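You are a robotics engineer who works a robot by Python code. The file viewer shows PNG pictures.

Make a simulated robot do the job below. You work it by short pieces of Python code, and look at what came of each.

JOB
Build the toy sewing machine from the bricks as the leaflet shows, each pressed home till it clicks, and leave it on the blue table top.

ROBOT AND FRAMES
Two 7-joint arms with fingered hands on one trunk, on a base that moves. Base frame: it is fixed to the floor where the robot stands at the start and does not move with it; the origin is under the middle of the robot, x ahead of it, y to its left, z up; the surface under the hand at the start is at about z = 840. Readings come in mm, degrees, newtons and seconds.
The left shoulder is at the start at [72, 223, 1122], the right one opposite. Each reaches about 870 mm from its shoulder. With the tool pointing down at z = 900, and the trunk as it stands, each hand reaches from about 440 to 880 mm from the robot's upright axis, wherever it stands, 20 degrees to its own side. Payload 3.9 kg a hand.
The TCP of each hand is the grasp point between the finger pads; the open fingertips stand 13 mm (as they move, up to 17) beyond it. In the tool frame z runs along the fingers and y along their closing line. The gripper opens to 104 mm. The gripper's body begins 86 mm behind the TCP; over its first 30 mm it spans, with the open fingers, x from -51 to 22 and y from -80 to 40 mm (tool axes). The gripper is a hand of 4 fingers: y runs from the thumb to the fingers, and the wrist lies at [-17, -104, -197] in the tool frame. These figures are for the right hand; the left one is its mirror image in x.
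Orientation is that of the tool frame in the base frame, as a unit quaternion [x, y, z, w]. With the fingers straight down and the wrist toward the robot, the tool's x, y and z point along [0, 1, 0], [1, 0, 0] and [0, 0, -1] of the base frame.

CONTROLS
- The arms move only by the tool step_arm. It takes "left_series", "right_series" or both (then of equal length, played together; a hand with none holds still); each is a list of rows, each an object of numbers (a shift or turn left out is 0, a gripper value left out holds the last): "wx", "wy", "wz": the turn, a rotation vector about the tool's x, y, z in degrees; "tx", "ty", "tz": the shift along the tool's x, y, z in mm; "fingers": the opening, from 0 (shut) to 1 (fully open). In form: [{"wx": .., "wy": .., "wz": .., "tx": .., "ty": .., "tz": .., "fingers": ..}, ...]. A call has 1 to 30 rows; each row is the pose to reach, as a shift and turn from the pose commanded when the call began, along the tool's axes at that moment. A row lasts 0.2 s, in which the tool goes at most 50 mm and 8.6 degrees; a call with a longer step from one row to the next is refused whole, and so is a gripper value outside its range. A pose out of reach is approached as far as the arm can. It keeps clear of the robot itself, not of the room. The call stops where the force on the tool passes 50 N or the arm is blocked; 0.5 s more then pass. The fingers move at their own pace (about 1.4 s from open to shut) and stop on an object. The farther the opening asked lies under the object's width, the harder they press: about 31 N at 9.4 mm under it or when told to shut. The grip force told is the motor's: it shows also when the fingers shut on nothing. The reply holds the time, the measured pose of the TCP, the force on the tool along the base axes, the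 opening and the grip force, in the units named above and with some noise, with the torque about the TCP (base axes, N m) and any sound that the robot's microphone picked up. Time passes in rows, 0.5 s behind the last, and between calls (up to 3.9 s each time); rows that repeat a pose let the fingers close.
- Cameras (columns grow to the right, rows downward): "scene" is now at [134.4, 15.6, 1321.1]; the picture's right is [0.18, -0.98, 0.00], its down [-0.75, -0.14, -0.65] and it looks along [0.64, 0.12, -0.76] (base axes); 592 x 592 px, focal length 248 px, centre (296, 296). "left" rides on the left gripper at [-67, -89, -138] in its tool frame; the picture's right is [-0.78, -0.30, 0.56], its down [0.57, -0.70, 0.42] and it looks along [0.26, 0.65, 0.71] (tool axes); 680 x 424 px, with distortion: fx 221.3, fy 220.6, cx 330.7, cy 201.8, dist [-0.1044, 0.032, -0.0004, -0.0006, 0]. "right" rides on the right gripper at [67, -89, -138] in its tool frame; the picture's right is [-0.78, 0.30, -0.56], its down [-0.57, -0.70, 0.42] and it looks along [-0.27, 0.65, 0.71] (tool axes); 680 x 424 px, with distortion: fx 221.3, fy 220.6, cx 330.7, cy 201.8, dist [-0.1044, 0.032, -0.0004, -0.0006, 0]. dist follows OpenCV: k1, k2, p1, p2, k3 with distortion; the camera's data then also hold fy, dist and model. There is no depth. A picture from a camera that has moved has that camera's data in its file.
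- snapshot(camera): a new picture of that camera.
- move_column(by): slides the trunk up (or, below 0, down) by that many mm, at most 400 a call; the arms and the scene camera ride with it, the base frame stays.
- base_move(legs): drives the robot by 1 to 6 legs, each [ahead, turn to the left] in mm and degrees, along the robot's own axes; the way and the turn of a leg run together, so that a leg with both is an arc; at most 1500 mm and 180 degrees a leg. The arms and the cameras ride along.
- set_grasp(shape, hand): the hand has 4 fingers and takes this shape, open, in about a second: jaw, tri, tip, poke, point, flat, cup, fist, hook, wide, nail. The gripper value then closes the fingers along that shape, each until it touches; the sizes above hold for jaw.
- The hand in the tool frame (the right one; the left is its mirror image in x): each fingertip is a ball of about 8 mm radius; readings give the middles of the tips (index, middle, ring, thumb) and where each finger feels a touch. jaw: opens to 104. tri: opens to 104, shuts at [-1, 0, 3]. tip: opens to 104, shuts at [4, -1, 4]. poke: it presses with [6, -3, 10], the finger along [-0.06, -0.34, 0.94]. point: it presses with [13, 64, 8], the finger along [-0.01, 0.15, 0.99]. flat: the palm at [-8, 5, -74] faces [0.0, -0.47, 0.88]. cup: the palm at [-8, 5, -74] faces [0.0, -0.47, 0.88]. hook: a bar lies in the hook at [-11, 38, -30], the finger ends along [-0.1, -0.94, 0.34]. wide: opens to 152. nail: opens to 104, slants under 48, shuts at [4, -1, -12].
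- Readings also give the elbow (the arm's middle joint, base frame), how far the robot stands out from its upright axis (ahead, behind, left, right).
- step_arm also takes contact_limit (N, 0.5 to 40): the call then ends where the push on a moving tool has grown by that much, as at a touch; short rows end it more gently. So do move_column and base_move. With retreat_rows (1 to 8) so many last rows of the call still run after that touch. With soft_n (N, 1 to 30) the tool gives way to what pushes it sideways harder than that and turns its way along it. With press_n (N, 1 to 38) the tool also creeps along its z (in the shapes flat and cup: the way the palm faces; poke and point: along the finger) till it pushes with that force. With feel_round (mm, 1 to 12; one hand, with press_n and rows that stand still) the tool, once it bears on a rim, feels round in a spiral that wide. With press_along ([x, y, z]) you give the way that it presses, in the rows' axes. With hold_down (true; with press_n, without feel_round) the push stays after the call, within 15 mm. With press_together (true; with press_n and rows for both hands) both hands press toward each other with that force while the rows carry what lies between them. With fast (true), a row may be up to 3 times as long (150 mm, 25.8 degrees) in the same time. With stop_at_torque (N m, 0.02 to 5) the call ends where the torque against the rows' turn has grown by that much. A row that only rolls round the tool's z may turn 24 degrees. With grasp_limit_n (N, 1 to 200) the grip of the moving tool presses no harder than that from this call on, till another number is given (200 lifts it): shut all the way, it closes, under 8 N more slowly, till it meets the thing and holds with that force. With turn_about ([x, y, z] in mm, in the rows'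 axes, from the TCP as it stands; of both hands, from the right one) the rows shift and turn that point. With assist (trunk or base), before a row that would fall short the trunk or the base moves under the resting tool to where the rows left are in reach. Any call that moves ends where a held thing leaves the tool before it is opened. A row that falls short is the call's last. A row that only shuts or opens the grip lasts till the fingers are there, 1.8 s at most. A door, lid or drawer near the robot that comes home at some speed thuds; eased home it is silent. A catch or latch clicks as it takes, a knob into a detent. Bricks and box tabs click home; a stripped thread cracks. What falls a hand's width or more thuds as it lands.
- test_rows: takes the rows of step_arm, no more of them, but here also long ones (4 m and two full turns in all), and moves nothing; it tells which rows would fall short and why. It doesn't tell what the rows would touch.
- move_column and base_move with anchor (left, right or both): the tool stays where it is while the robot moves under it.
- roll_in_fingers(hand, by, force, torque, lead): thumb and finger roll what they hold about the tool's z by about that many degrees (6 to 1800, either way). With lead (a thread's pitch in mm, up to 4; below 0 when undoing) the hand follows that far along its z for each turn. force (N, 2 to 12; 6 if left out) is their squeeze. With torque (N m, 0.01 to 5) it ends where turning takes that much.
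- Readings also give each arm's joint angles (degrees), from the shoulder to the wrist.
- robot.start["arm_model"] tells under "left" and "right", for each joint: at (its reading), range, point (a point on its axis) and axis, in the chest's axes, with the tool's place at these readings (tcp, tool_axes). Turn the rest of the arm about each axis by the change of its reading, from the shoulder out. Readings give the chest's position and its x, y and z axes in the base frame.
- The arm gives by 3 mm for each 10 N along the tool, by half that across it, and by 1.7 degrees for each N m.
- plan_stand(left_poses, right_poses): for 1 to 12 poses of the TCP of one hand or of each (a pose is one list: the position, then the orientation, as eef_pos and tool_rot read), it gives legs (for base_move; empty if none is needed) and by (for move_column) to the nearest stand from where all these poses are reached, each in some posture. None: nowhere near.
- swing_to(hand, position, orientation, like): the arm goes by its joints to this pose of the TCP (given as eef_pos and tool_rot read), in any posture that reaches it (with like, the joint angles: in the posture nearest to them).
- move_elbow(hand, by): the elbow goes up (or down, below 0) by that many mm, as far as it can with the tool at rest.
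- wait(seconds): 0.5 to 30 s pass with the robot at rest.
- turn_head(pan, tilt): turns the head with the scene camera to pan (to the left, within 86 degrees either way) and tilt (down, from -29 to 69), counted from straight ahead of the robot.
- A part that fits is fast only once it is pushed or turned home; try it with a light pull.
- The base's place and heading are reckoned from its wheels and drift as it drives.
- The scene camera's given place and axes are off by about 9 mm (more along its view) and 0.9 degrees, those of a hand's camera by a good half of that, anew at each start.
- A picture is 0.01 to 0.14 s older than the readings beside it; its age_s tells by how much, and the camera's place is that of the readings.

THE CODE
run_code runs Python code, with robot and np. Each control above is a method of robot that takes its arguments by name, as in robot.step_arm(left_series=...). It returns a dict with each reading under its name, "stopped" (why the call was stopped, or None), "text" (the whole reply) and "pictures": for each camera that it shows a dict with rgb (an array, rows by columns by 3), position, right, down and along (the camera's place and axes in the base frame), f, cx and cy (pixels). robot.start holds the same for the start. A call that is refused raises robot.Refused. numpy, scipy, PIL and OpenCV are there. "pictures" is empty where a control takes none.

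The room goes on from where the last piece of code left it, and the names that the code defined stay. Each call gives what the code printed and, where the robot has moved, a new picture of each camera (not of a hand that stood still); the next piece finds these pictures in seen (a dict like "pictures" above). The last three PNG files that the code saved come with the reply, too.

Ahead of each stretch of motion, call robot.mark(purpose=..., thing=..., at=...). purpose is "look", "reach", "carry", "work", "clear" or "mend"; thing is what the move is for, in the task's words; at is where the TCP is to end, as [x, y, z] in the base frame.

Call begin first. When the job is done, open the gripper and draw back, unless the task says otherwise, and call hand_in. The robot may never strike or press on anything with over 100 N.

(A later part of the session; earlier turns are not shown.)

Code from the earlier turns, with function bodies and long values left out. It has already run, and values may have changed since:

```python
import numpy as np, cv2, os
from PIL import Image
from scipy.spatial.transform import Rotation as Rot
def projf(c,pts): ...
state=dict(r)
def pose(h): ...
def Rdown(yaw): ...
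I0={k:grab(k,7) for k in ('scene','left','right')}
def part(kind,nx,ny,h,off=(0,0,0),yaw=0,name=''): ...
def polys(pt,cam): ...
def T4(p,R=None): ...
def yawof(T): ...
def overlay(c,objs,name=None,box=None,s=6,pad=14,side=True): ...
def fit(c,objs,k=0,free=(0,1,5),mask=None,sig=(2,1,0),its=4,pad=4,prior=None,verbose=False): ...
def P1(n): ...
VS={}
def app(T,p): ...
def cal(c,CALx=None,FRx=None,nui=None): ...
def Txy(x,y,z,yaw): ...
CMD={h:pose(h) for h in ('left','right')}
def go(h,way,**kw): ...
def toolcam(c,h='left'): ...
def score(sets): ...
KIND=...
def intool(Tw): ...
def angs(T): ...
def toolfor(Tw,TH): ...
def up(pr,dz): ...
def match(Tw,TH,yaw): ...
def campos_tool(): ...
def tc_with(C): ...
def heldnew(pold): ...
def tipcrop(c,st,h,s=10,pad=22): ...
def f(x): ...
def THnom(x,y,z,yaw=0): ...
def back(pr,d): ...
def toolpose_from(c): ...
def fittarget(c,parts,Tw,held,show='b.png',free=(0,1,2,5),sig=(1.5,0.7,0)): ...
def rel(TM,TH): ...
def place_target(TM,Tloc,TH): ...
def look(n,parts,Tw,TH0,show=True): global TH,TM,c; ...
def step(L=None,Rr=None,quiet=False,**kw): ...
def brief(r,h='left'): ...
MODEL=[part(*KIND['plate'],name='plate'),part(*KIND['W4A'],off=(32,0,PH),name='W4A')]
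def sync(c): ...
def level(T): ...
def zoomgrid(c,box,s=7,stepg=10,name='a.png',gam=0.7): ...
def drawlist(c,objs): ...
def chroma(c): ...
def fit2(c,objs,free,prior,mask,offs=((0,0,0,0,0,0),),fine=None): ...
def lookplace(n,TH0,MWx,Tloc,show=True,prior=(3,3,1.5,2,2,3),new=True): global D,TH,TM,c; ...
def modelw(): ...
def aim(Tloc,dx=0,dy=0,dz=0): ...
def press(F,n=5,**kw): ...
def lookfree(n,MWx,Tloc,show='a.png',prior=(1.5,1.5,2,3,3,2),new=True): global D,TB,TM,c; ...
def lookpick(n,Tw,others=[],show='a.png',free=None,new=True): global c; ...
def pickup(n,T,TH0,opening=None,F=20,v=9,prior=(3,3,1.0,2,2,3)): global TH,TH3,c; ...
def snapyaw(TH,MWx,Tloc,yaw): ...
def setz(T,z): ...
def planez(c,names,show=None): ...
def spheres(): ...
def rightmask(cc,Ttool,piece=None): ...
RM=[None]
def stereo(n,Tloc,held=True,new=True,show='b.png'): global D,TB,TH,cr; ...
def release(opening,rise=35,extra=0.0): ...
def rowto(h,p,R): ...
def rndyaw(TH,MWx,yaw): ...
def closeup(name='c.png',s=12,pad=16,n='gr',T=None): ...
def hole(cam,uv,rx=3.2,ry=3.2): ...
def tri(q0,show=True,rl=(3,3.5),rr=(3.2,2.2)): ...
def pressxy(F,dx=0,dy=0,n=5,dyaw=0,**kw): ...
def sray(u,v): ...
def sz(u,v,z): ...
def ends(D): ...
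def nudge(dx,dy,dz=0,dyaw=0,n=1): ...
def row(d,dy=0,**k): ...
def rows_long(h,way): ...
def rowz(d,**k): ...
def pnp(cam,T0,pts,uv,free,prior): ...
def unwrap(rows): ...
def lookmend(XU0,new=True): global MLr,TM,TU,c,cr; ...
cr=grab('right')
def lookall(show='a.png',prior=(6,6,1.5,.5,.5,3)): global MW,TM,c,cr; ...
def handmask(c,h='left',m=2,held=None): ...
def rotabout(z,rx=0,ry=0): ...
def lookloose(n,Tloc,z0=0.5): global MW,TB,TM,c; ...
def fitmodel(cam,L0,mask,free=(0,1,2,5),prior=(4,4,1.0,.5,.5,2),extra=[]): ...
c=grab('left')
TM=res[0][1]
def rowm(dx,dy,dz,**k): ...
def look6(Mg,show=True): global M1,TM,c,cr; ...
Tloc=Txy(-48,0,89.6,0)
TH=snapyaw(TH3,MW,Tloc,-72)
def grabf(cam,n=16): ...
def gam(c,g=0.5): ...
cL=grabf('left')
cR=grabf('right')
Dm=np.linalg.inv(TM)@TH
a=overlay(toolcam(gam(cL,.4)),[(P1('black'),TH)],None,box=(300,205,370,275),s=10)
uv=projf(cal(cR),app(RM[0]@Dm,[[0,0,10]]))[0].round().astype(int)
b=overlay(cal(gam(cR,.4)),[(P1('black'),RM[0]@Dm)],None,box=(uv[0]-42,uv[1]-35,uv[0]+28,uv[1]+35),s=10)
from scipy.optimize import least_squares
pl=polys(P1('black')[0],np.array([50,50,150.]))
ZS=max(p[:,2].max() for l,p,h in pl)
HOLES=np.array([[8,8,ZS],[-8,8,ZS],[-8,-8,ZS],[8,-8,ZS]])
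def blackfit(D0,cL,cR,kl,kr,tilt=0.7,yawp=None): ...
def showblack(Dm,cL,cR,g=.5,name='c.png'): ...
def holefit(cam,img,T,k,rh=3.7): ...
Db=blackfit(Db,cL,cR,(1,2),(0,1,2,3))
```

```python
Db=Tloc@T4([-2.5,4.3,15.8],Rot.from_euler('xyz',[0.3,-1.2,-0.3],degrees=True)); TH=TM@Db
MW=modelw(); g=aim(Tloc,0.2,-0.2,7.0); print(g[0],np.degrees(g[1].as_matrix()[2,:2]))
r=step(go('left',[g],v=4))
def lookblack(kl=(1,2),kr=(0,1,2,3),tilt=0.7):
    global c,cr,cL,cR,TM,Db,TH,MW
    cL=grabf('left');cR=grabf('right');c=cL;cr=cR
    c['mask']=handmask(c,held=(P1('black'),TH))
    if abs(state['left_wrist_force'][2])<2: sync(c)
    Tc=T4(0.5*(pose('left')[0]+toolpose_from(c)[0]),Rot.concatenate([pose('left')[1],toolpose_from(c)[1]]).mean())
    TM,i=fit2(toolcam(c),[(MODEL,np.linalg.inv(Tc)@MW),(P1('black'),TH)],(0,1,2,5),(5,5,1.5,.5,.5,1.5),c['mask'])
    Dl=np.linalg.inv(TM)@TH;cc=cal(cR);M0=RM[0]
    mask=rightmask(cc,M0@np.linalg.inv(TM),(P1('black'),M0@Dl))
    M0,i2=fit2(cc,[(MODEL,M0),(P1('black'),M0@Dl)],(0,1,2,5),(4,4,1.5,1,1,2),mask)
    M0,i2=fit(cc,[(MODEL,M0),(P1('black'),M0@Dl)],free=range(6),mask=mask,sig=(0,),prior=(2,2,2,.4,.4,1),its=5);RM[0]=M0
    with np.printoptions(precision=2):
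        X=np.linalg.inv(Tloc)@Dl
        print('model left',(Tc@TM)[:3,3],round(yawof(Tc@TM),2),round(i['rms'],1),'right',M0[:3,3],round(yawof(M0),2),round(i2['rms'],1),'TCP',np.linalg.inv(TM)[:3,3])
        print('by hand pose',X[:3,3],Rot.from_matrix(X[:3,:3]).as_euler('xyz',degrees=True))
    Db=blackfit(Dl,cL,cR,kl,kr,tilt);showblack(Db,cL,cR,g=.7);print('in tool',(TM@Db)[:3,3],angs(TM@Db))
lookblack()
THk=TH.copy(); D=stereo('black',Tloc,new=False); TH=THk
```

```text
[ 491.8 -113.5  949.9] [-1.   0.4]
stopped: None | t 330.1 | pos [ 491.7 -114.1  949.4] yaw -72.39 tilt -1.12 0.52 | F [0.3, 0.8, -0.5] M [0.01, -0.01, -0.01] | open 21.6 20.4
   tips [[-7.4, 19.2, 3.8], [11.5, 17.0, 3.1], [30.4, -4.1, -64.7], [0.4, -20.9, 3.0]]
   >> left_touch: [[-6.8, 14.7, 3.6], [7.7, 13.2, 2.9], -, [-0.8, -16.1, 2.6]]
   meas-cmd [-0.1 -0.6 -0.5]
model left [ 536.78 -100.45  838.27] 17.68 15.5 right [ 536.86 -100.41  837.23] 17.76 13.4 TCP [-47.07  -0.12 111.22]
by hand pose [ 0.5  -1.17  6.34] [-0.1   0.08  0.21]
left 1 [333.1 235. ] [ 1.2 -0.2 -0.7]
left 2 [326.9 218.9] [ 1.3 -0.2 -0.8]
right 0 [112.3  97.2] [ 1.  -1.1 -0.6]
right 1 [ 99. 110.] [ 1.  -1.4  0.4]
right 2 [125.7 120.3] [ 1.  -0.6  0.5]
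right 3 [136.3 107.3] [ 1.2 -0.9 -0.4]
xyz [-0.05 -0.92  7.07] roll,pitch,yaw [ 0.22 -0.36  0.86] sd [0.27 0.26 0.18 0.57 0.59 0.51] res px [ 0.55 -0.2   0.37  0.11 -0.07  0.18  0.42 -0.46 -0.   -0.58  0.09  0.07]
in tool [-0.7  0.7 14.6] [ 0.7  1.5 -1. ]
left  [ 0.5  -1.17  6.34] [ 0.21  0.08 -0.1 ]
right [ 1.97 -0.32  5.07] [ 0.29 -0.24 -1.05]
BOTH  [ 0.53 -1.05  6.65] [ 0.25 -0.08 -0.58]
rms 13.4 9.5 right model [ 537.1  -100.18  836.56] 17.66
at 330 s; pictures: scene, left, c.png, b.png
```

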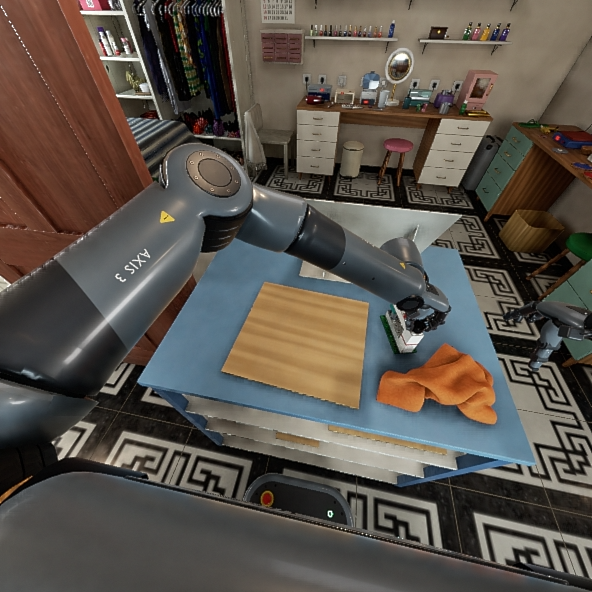

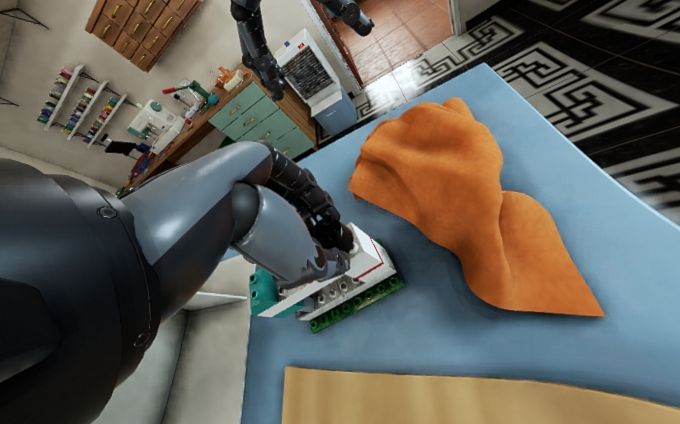

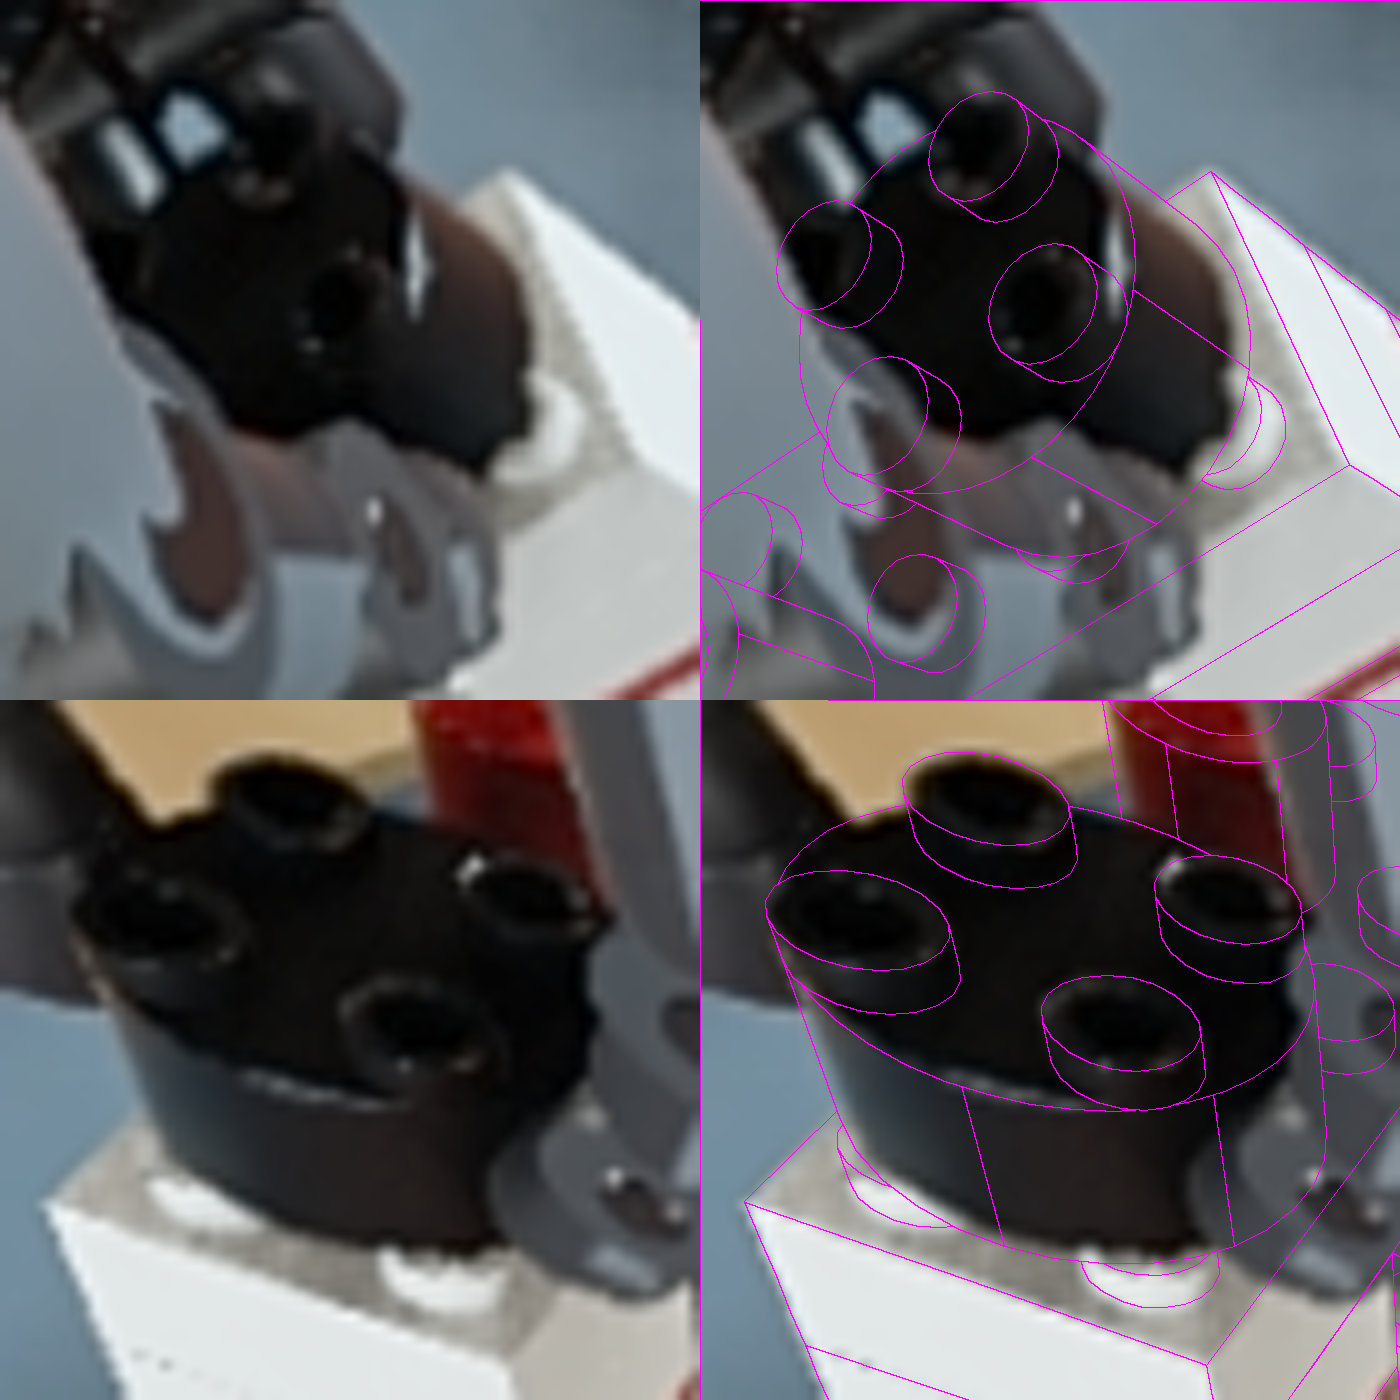

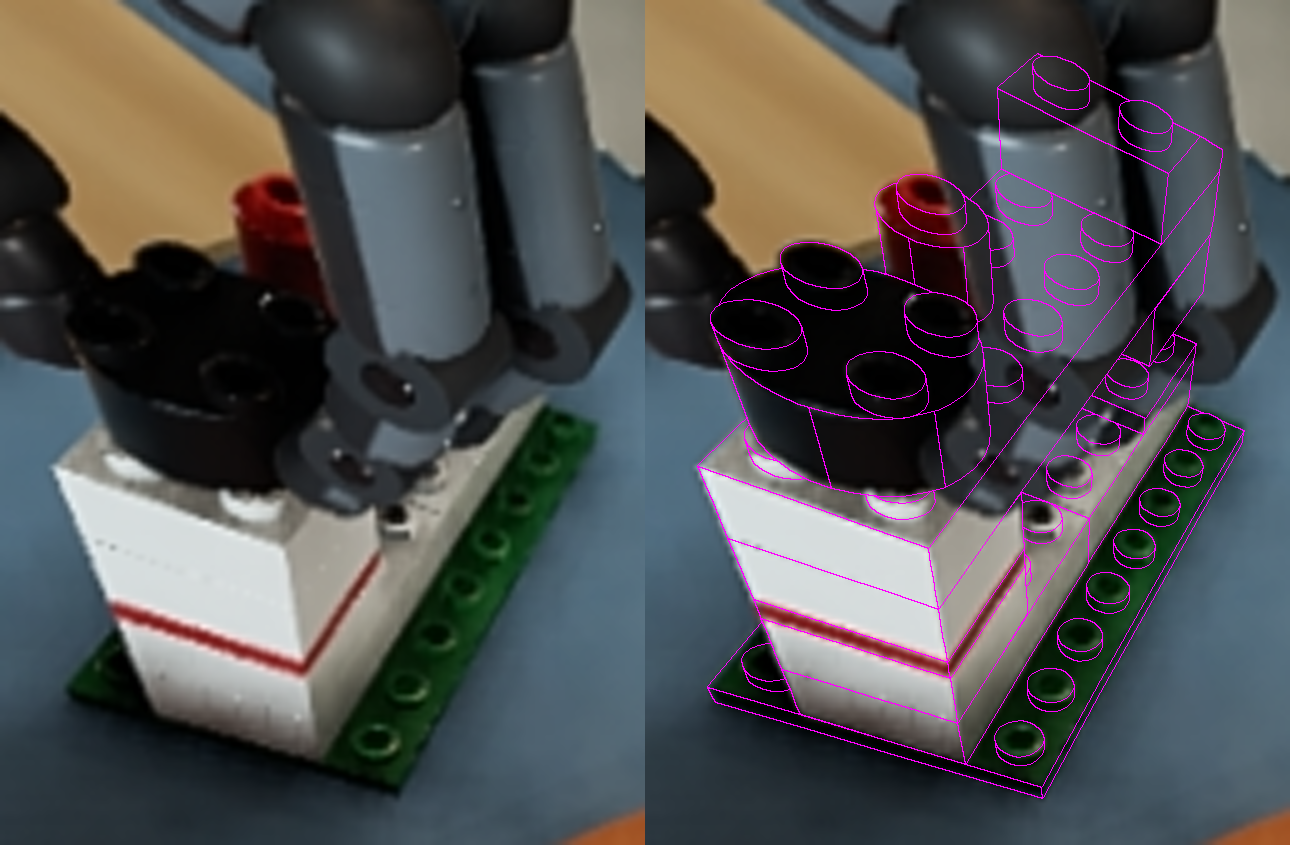

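```python
MW=modelw();MW[2,3]=838.0
robot.mark(purpose='work',thing='black round 2x2 brick',at=[491.5,-113.7,943.0])
r=pressxy(4,-0.2,0.5,5)
lookblack()
THk=TH.copy(); D=stereo('black',Tloc,new=False); TH=THk
```

```text
stopped: None | t 331.2 | pos [ 492.5 -113.3  945.2] yaw -72.39 tilt -1.12 0.52 | F [-0.3, 0.8, 3.3] M [0.01, -0.01, -0.02] | open 21.3 19.8
   tips [[-7.4, 19.2, 3.8], [11.5, 17.0, 3.1], [30.4, -4.1, -64.7], [0.4, -20.9, 3.0]]
   >> left_mean force: [-0.25, 0.62, 1.69]
   >> left_touch: [[-7.6, 14.5, 4.3], [8.4, 13.5, 3.3], -, [-0.7, -15.4, 2.6]]
   meas-cmd [0.9 1.1 1.8]
model left [537.86 -99.58 837.36] 17.88 16.1 right [ 537.86 -100.22  836.95] 17.9 13.3 TCP [-47.7    0.72 107.43]
by hand pose [-0.14 -0.33  2.55] [-0.12  0.09  0.03]
left 1 [332.8 235.2] [ 1.2 -0.5 -0.4]
left 2 [326.4 218.9] [ 1.3 -0.7 -0.9]
right 0 [113.6 100.5] [ 1.1 -1.  -0.6]
right 1 [101.  113.1] [ 1.  -1.   0.2]
right 2 [126.6 123.3] [ 1.1 -0.6  0.4]
right 3 [137.4 110.7] [ 1.5 -0.5 -0.1]
xyz [-0.61 -0.12  3.28] roll,pitch,yaw [ 0.26 -0.07  0.48] sd [0.27 0.26 0.18 0.58 0.59 0.52] res px [ 0.58 -0.33  0.66  0.22  0.23  0.21  0.27 -0.43  0.19 -0.63 -0.08 -0.23]
in tool [-0.6  0.7 14.6] [ 0.8  1.2 -0.8]
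left  [-0.14 -0.33  2.55] [ 0.03  0.09 -0.12]
right [ 2.28  1.26 -0.02] [-0.81  0.28 -1.47]
BOTH  [-0.19 -0.14  2.97] [-0.39  0.19 -0.8 ]
rms 14.4 10.5 right model [ 537.86 -100.18  836.91] 17.89
at 331 s; pictures: scene, left, c.png, b.png
```

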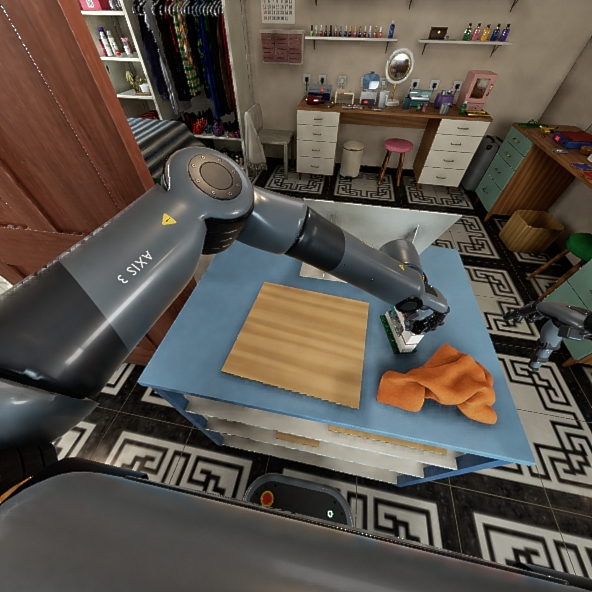

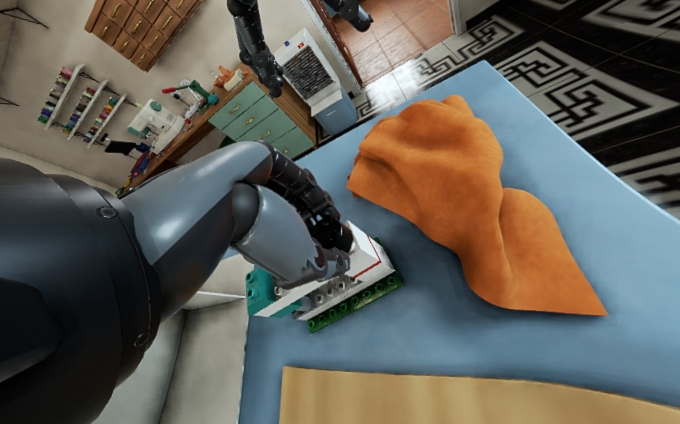

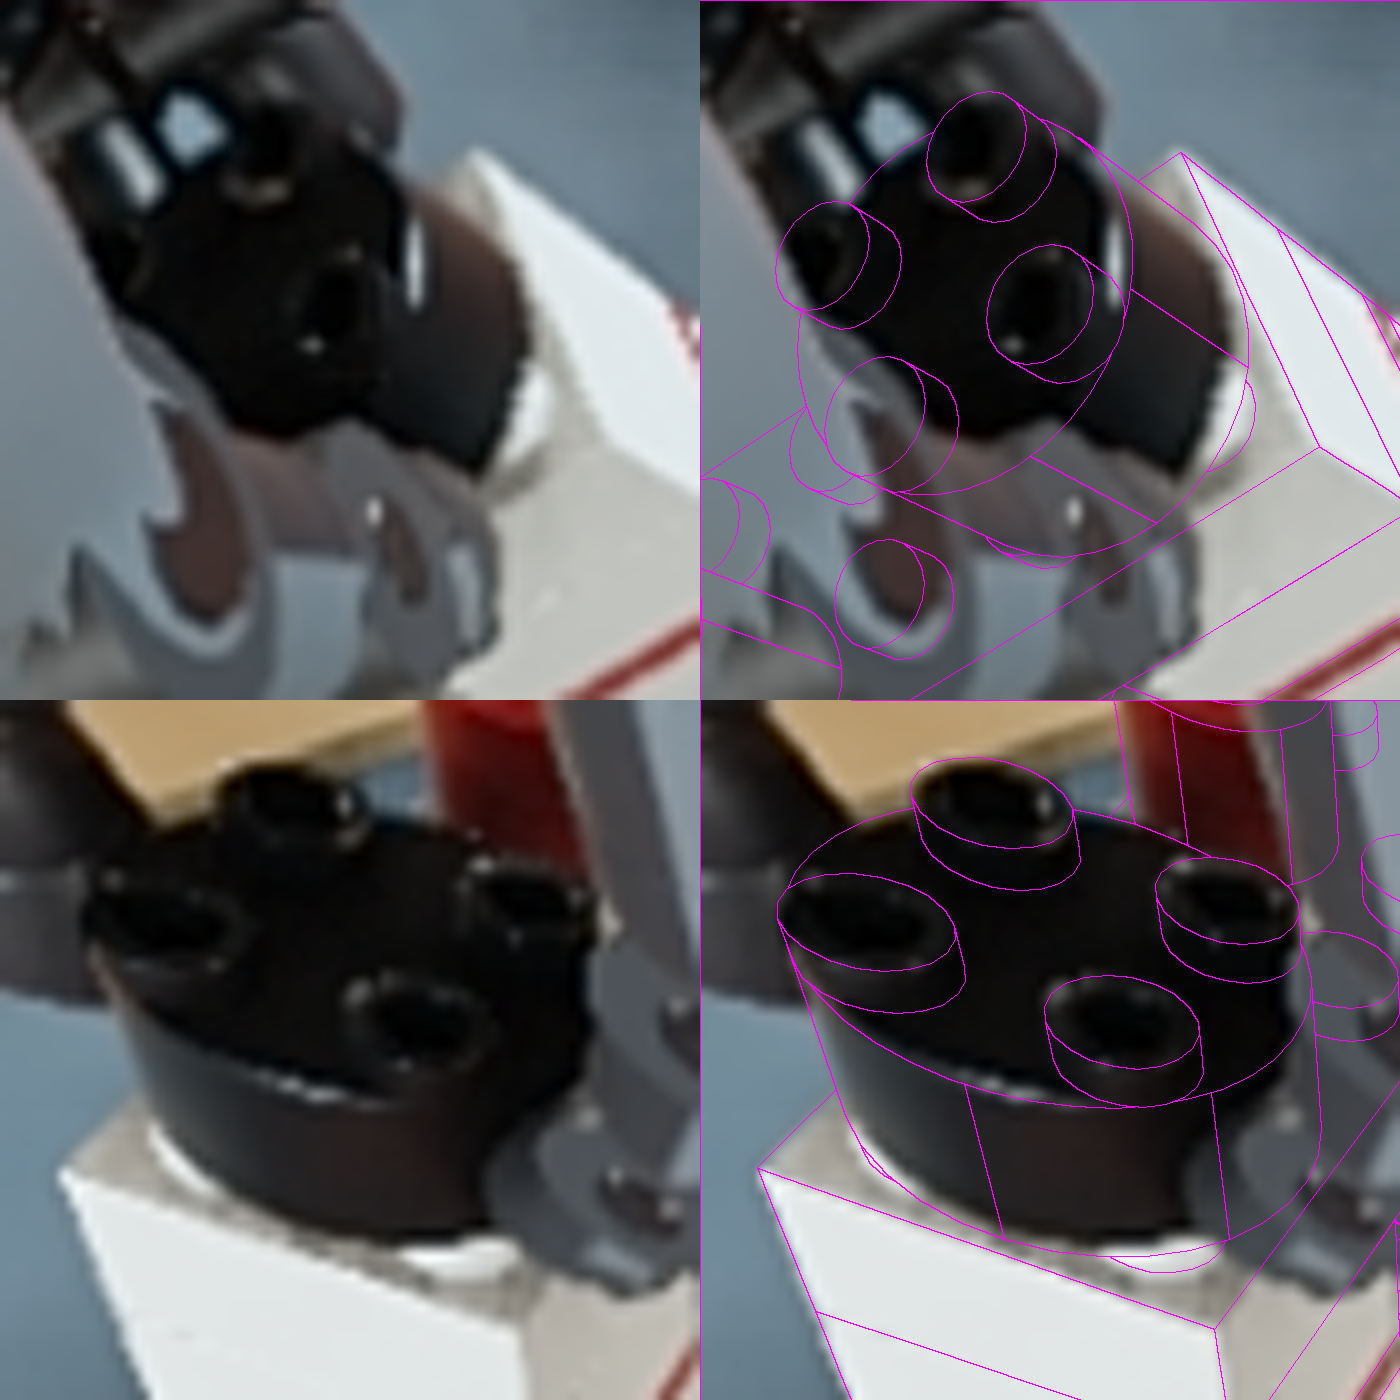

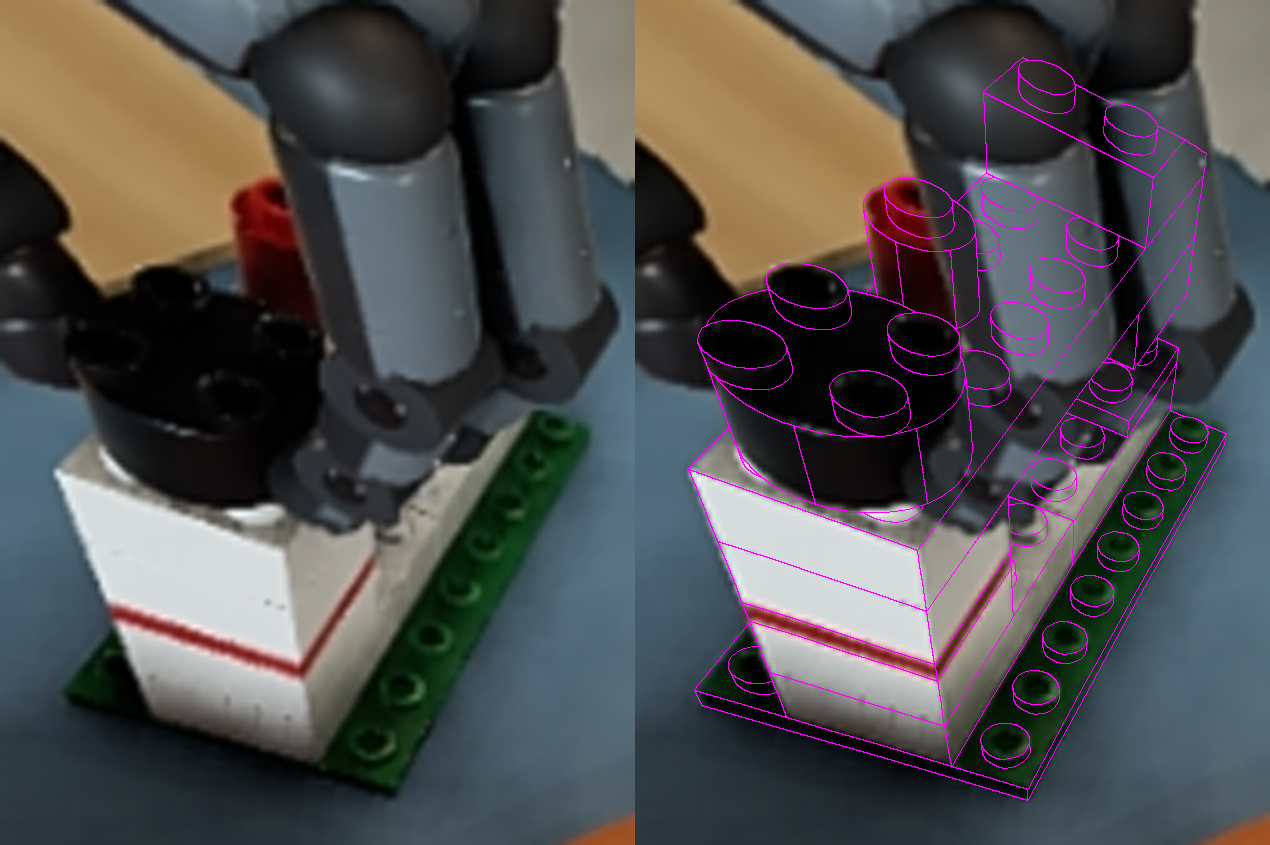

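```python
MW=level(T4(*pose('left'))@TM); MW[2,3]=838.0
r=pressxy(21,0,0.3,7)
lookblack()
THk=TH.copy(); D=stereo('black',Tloc,new=False); TH=THk
```

```text
stopped: None | t 332.8 | pos [ 492.2 -113.7  941. ] yaw -72.39 tilt -0.72 0.93 | F [0.1, 2.0, 20.7] M [0.09, 0.05, -0.01] | open 22.2 19.7
   tips [[-7.4, 19.2, 3.8], [11.5, 17.0, 3.1], [30.4, -4.1, -64.7], [0.4, -20.9, 3.0]]
   >> left_mean force: [-0.61, 1.24, 16.11]
   >> left_touch: [[-7.0, 14.4, 3.6], [7.2, 13.1, 2.6], -, [-0.9, -16.3, 3.2]]
   >> heard: click
   meas-cmd [ 0.7  0.5 11.2]
model left [ 538.32 -100.55  838.14] 17.86 16.5 right [538.08 -98.65 836.69] 18.09 16.2 TCP [-47.83   0.59 102.55]
by hand pose [-0.17 -0.58 -2.33] [-0.55 -0.3   0.01]
left 1 [331.3 234.7] [ 1. -2. -1.]
left 2 [325.2 218.7] [ 1.2 -1.8 -1. ]
right 0 [117.5 104.9] [ 1.5 -0.9 -1.9]
right 1 [105.4 116.9] [ 0.9 -1.3 -1.7]
right 2 [130.2 126.6] [ 1.1 -0.5 -1.1]
right 3 [140.8 114.3] [ 1.3  0.1 -1.5]
xyz [-0.5  -0.16 -0.22] roll,pitch,yaw [0.32 0.16 0.22] sd [0.27 0.26 0.18 0.58 0.6  0.54] res px [ 0.54 -0.14  0.52 -0.    0.29 -0.03  0.53 -0.31  0.06 -0.54 -0.41 -0.12]
in tool [-0.5  0.5 13.2] [ 1.3  0.6 -0.5]
left  [-0.17 -0.58 -2.33] [ 0.01 -0.3  -0.55]
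right [ 2.59  1.32 -3.66] [-0.99  0.01 -1.54]
BOTH  [-0.16  0.06 -1.01] [-0.49 -0.14 -1.05]
rms 16.4 14.6 right model [537.95 -98.74 836.95] 18.12
at 333 s; pictures: scene, left, c.png, b.png
```

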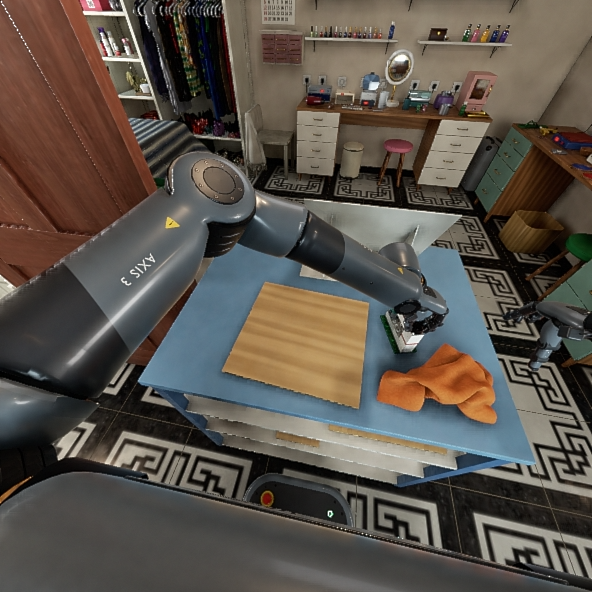

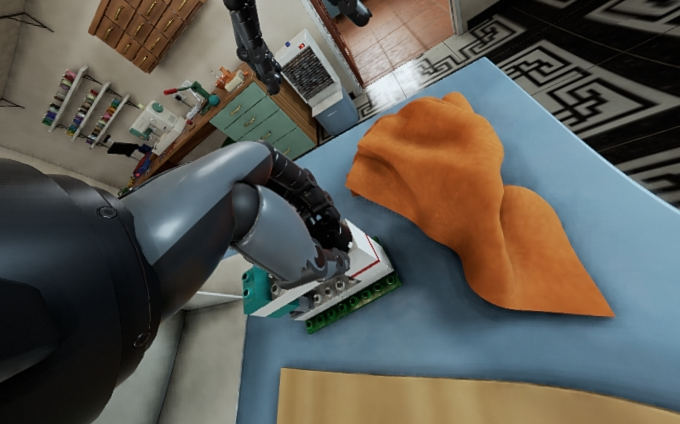

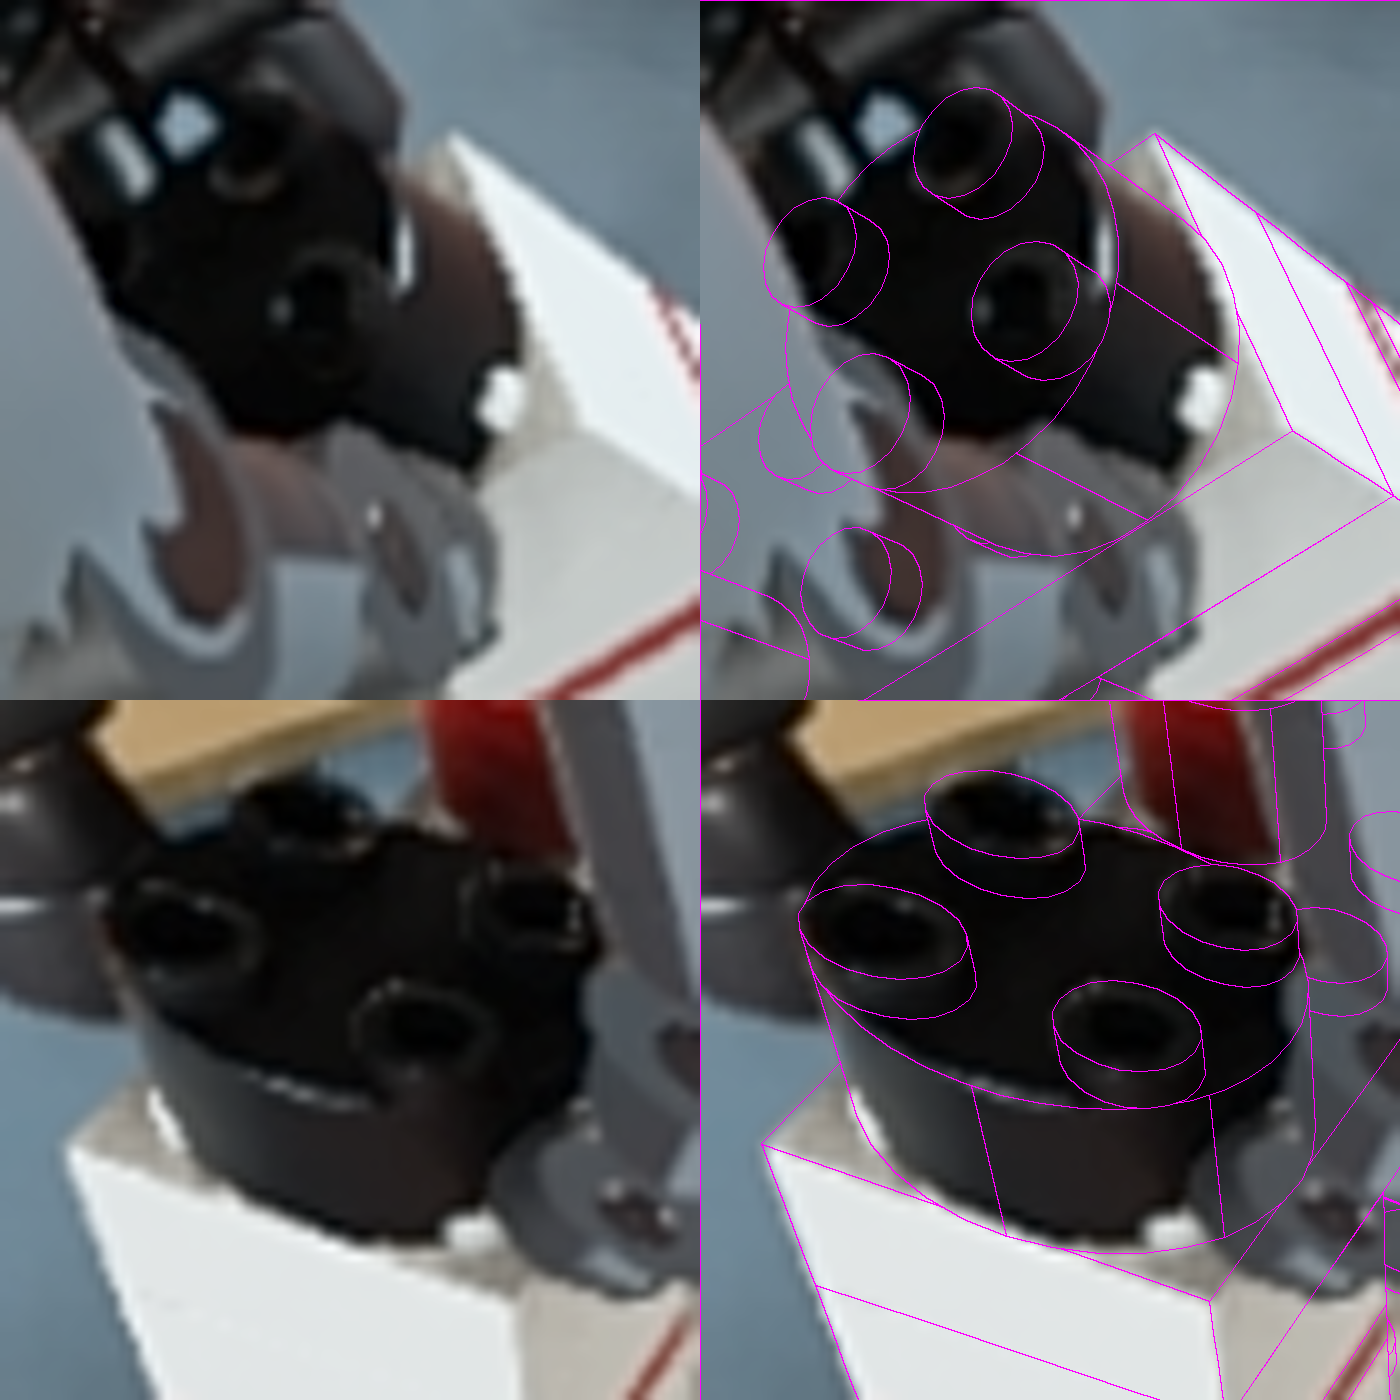

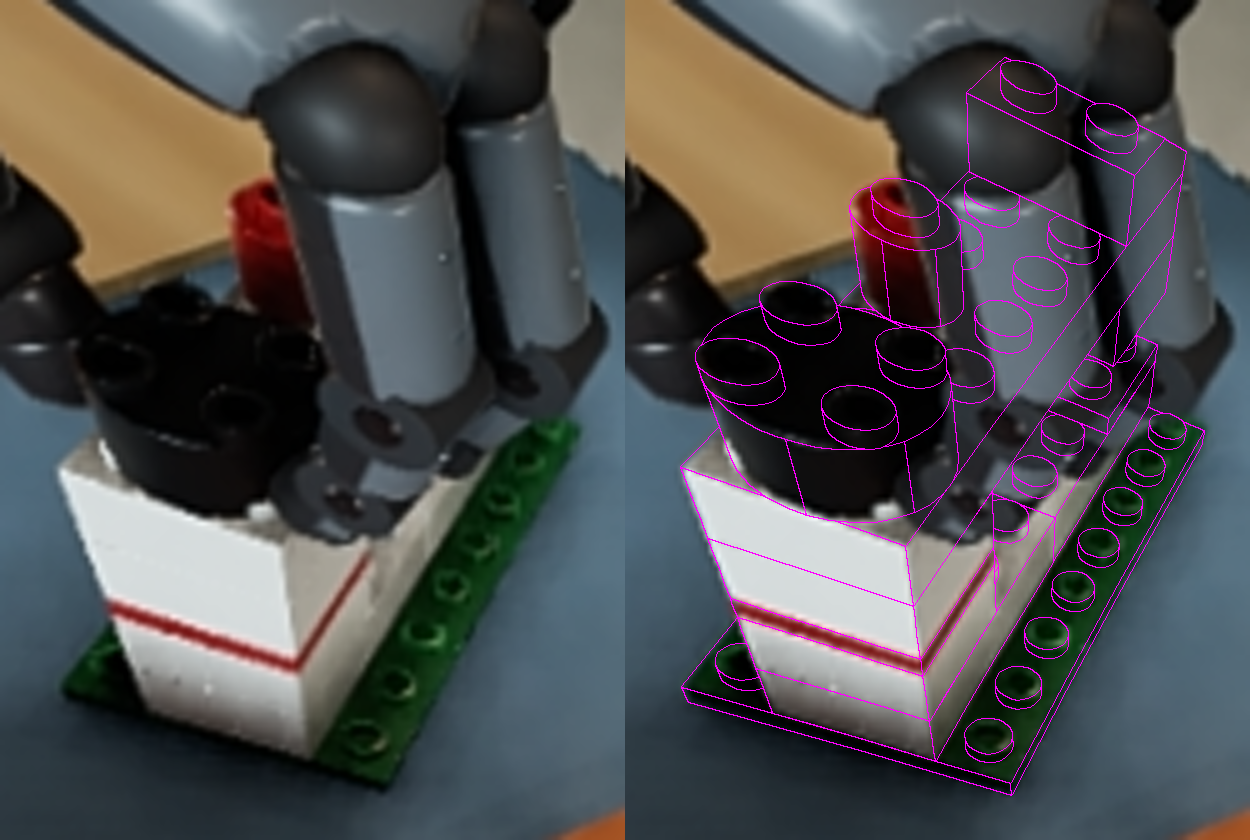

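```python
MODEL.append(part(*KIND['black'],off=(-48,0,89.6),name='black'))
robot.mark(purpose='clear',thing='toy sewing machine',at=[491.5,-114.0,980.0])
r=pressxy(3,0,0,5,grasp_limit_n=9)
r=step(release(50/104,36,extra=0.3))
```

```text
stopped: None | t 334.2 | pos [ 492.8 -115.1  942.9] yaw -72.39 tilt -1.14 0.63 | F [-0.1, 0.1, 3.7] M [-0.03, -0.02, 0.05] | open 22.2 8.8
   tips [[-8.5, 20.3, 4.2], [11.2, 17.5, 3.8], [30.4, -4.1, -64.7], [-0.3, -21.6, 2.9]]
   >> left_mean force: [-0.28, -0.24, 7.22]
   >> left_touch: [[-6.9, 15.5, 4.4], [8.8, 13.1, 2.5], -, [-0.1, -14.9, 2.8]]
   meas-cmd [ 1.3 -0.9  2. ]
stopped: None | t 336.9 | pos [ 491.2 -113.8  979.4] yaw -72.39 tilt -1.12 0.52 | F [0.6, -0.2, -0.7] M [-0.02, -0.02, -0.01] | open 50.4 0.0
   tips [[-9.5, 33.0, 4.0], [11.0, 33.0, 4.4], [29.4, -6.9, -54.2], [0.0, -34.0, 3.6]]
   meas-cmd [-0.3  0.4  0.2]
at 337 s; pictures: scene, left
```

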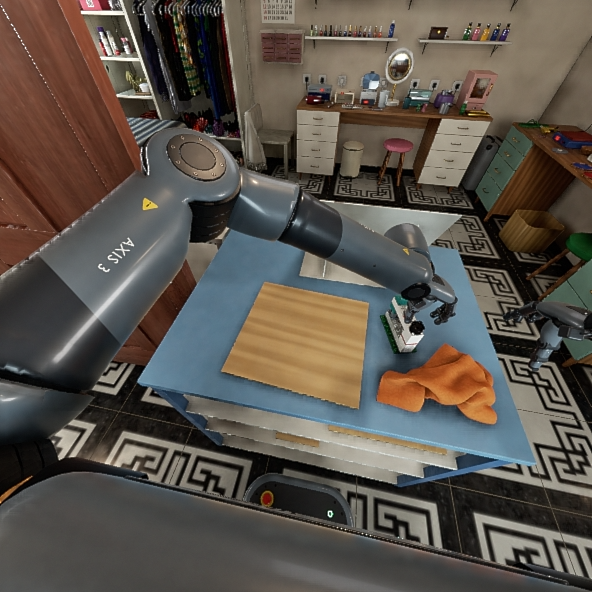

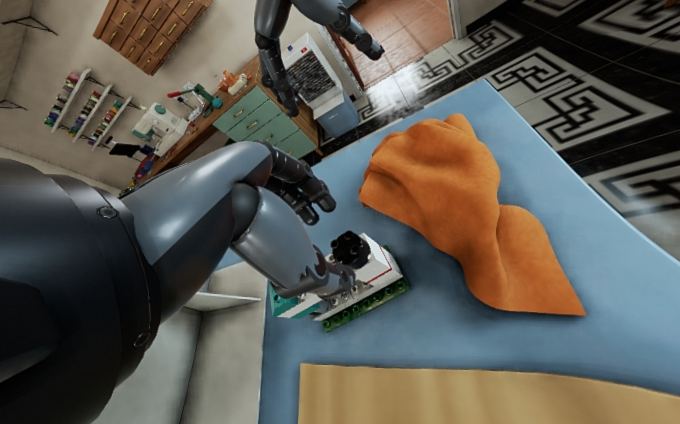

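```python
pe=np.array([470,80,985.])
robot.mark(purpose='clear',thing='toy sewing machine',at=[float(x) for x in pe])
p0,R0=CMD['left']
r=step(go('left',[(p0+[-3,40,14],Rdown(-66)),(pe,Rdown(-45))],v=36,fingers=1.0))
MW=Txy(537.8,-100,838.0,17.9)
lookall()
cL=grabf('left');cR=grabf('right')
def crop(cam,M,s,pad=10):
    o=overlay(cam,[(MODEL,M)],None,s=s,pad=pad);return o
Image.fromarray(crop(toolcam(cL),TM,8)).save('a.png');Image.fromarray(crop(cal(cR),RM[0],6)).save('b.png')
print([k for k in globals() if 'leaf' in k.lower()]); import os; print(os.listdir('.'))
```

```text
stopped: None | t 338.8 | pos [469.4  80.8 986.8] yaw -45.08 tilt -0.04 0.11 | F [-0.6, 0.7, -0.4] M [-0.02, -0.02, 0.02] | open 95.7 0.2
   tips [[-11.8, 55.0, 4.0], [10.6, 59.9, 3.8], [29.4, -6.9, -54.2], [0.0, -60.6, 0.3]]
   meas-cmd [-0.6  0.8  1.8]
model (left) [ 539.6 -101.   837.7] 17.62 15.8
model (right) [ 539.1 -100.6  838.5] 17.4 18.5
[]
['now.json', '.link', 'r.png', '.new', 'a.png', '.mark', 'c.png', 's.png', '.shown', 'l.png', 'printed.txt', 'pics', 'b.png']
at 345 s; pictures: scene, left, a.png, b.png
```

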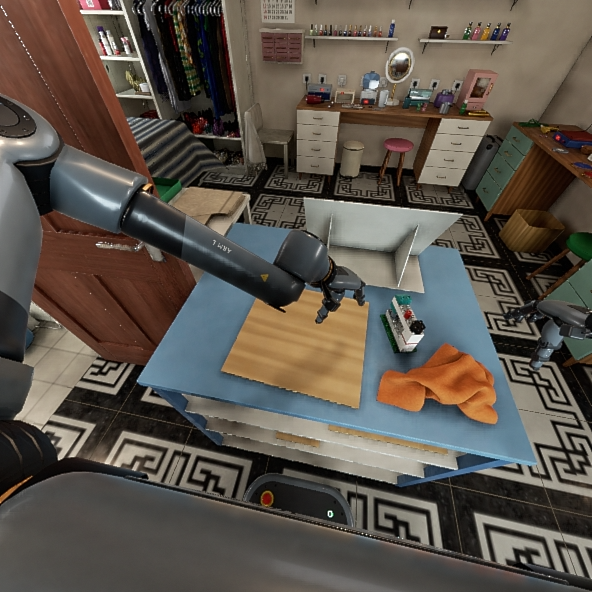

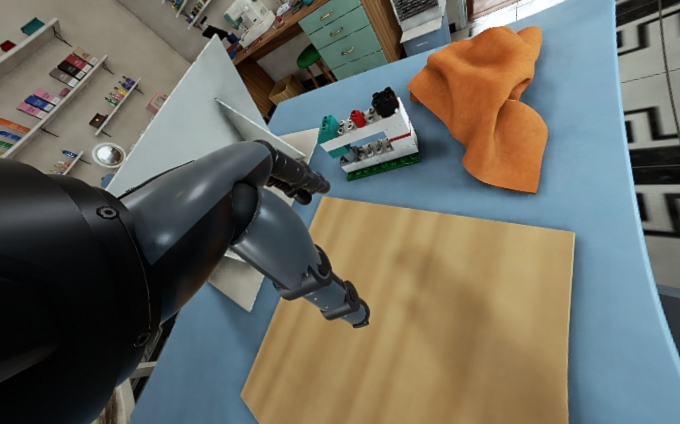

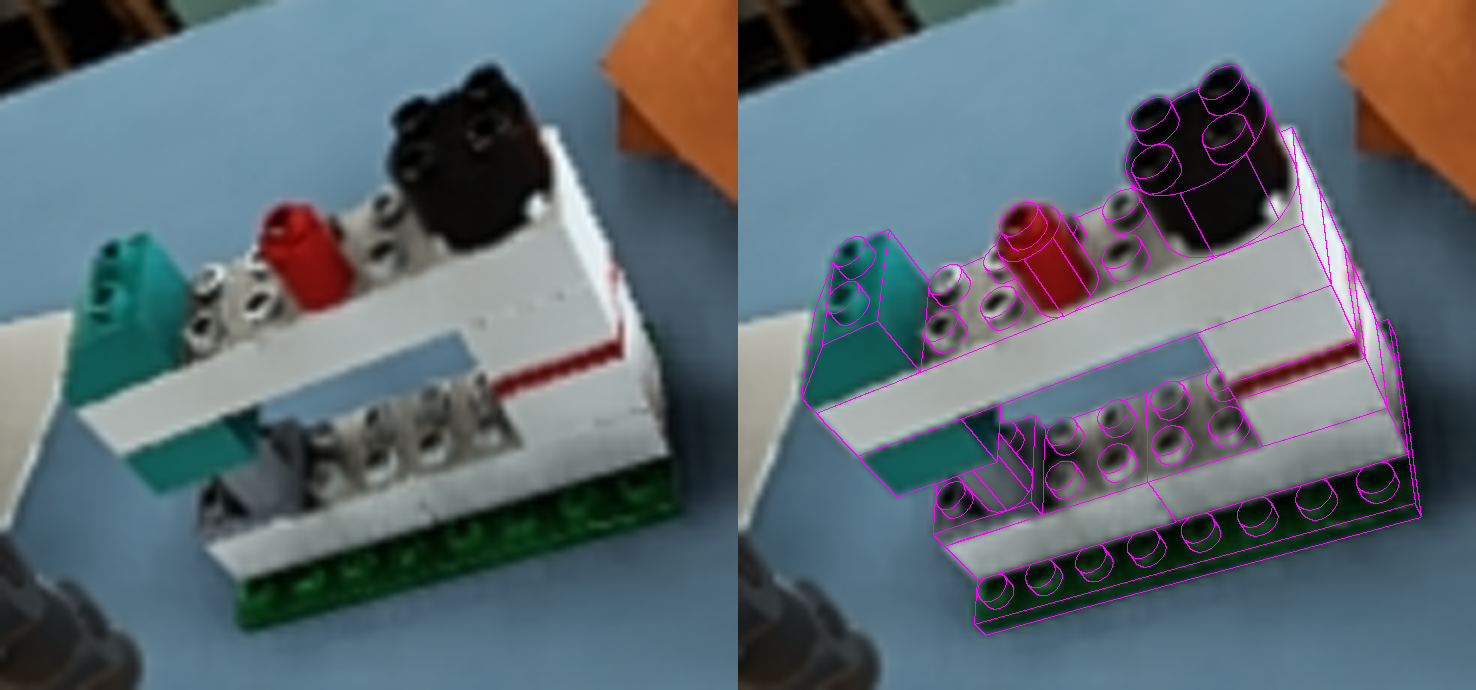

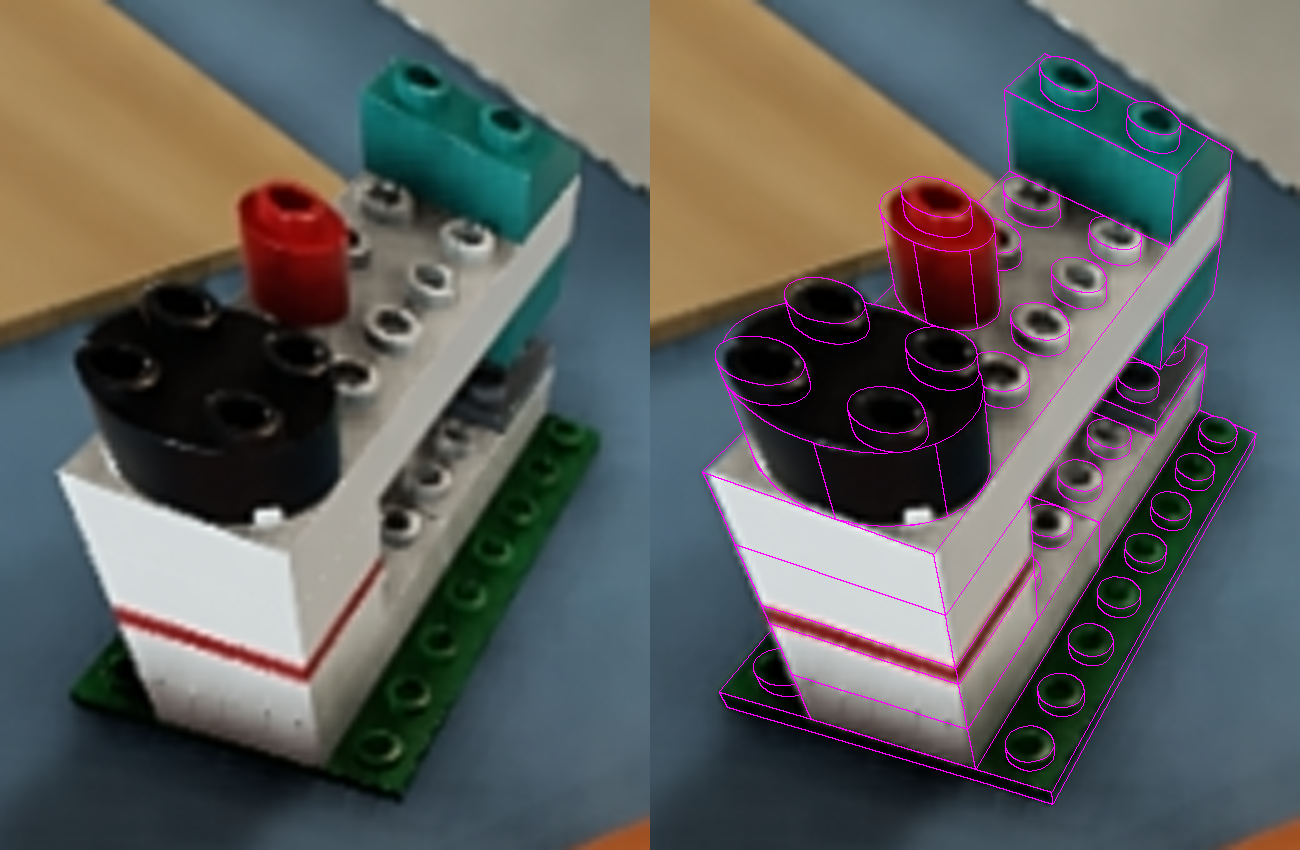

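```python
L=[(k,globals()[k]) for k in ('S','cs','cl','sc','css','c2')]+[('I0'+str(k),v) for k,v in (I0.items() if isinstance(I0,dict) else enumerate(I0))]+[('VS'+str(k),v) for k,v in (VS.items() if isinstance(VS,dict) else enumerate(VS))]
ims=[]
for k,v in L:
    im=cv2.resize(np.ascontiguousarray(v['rgb']).astype(np.uint8),(340,260),interpolation=cv2.INTER_AREA);cv2.putText(im,k,(5,20),0,.7,(255,255,0),2);ims.append(im)
while len(ims)%5:ims.append(np.zeros_like(ims[0]))
Image.fromarray(np.concatenate([np.concatenate(ims[i:i+5],1) for i in range(0,len(ims),5)],0)).save('s.png')
```

```text
at 345 s; pictures: s.png
```

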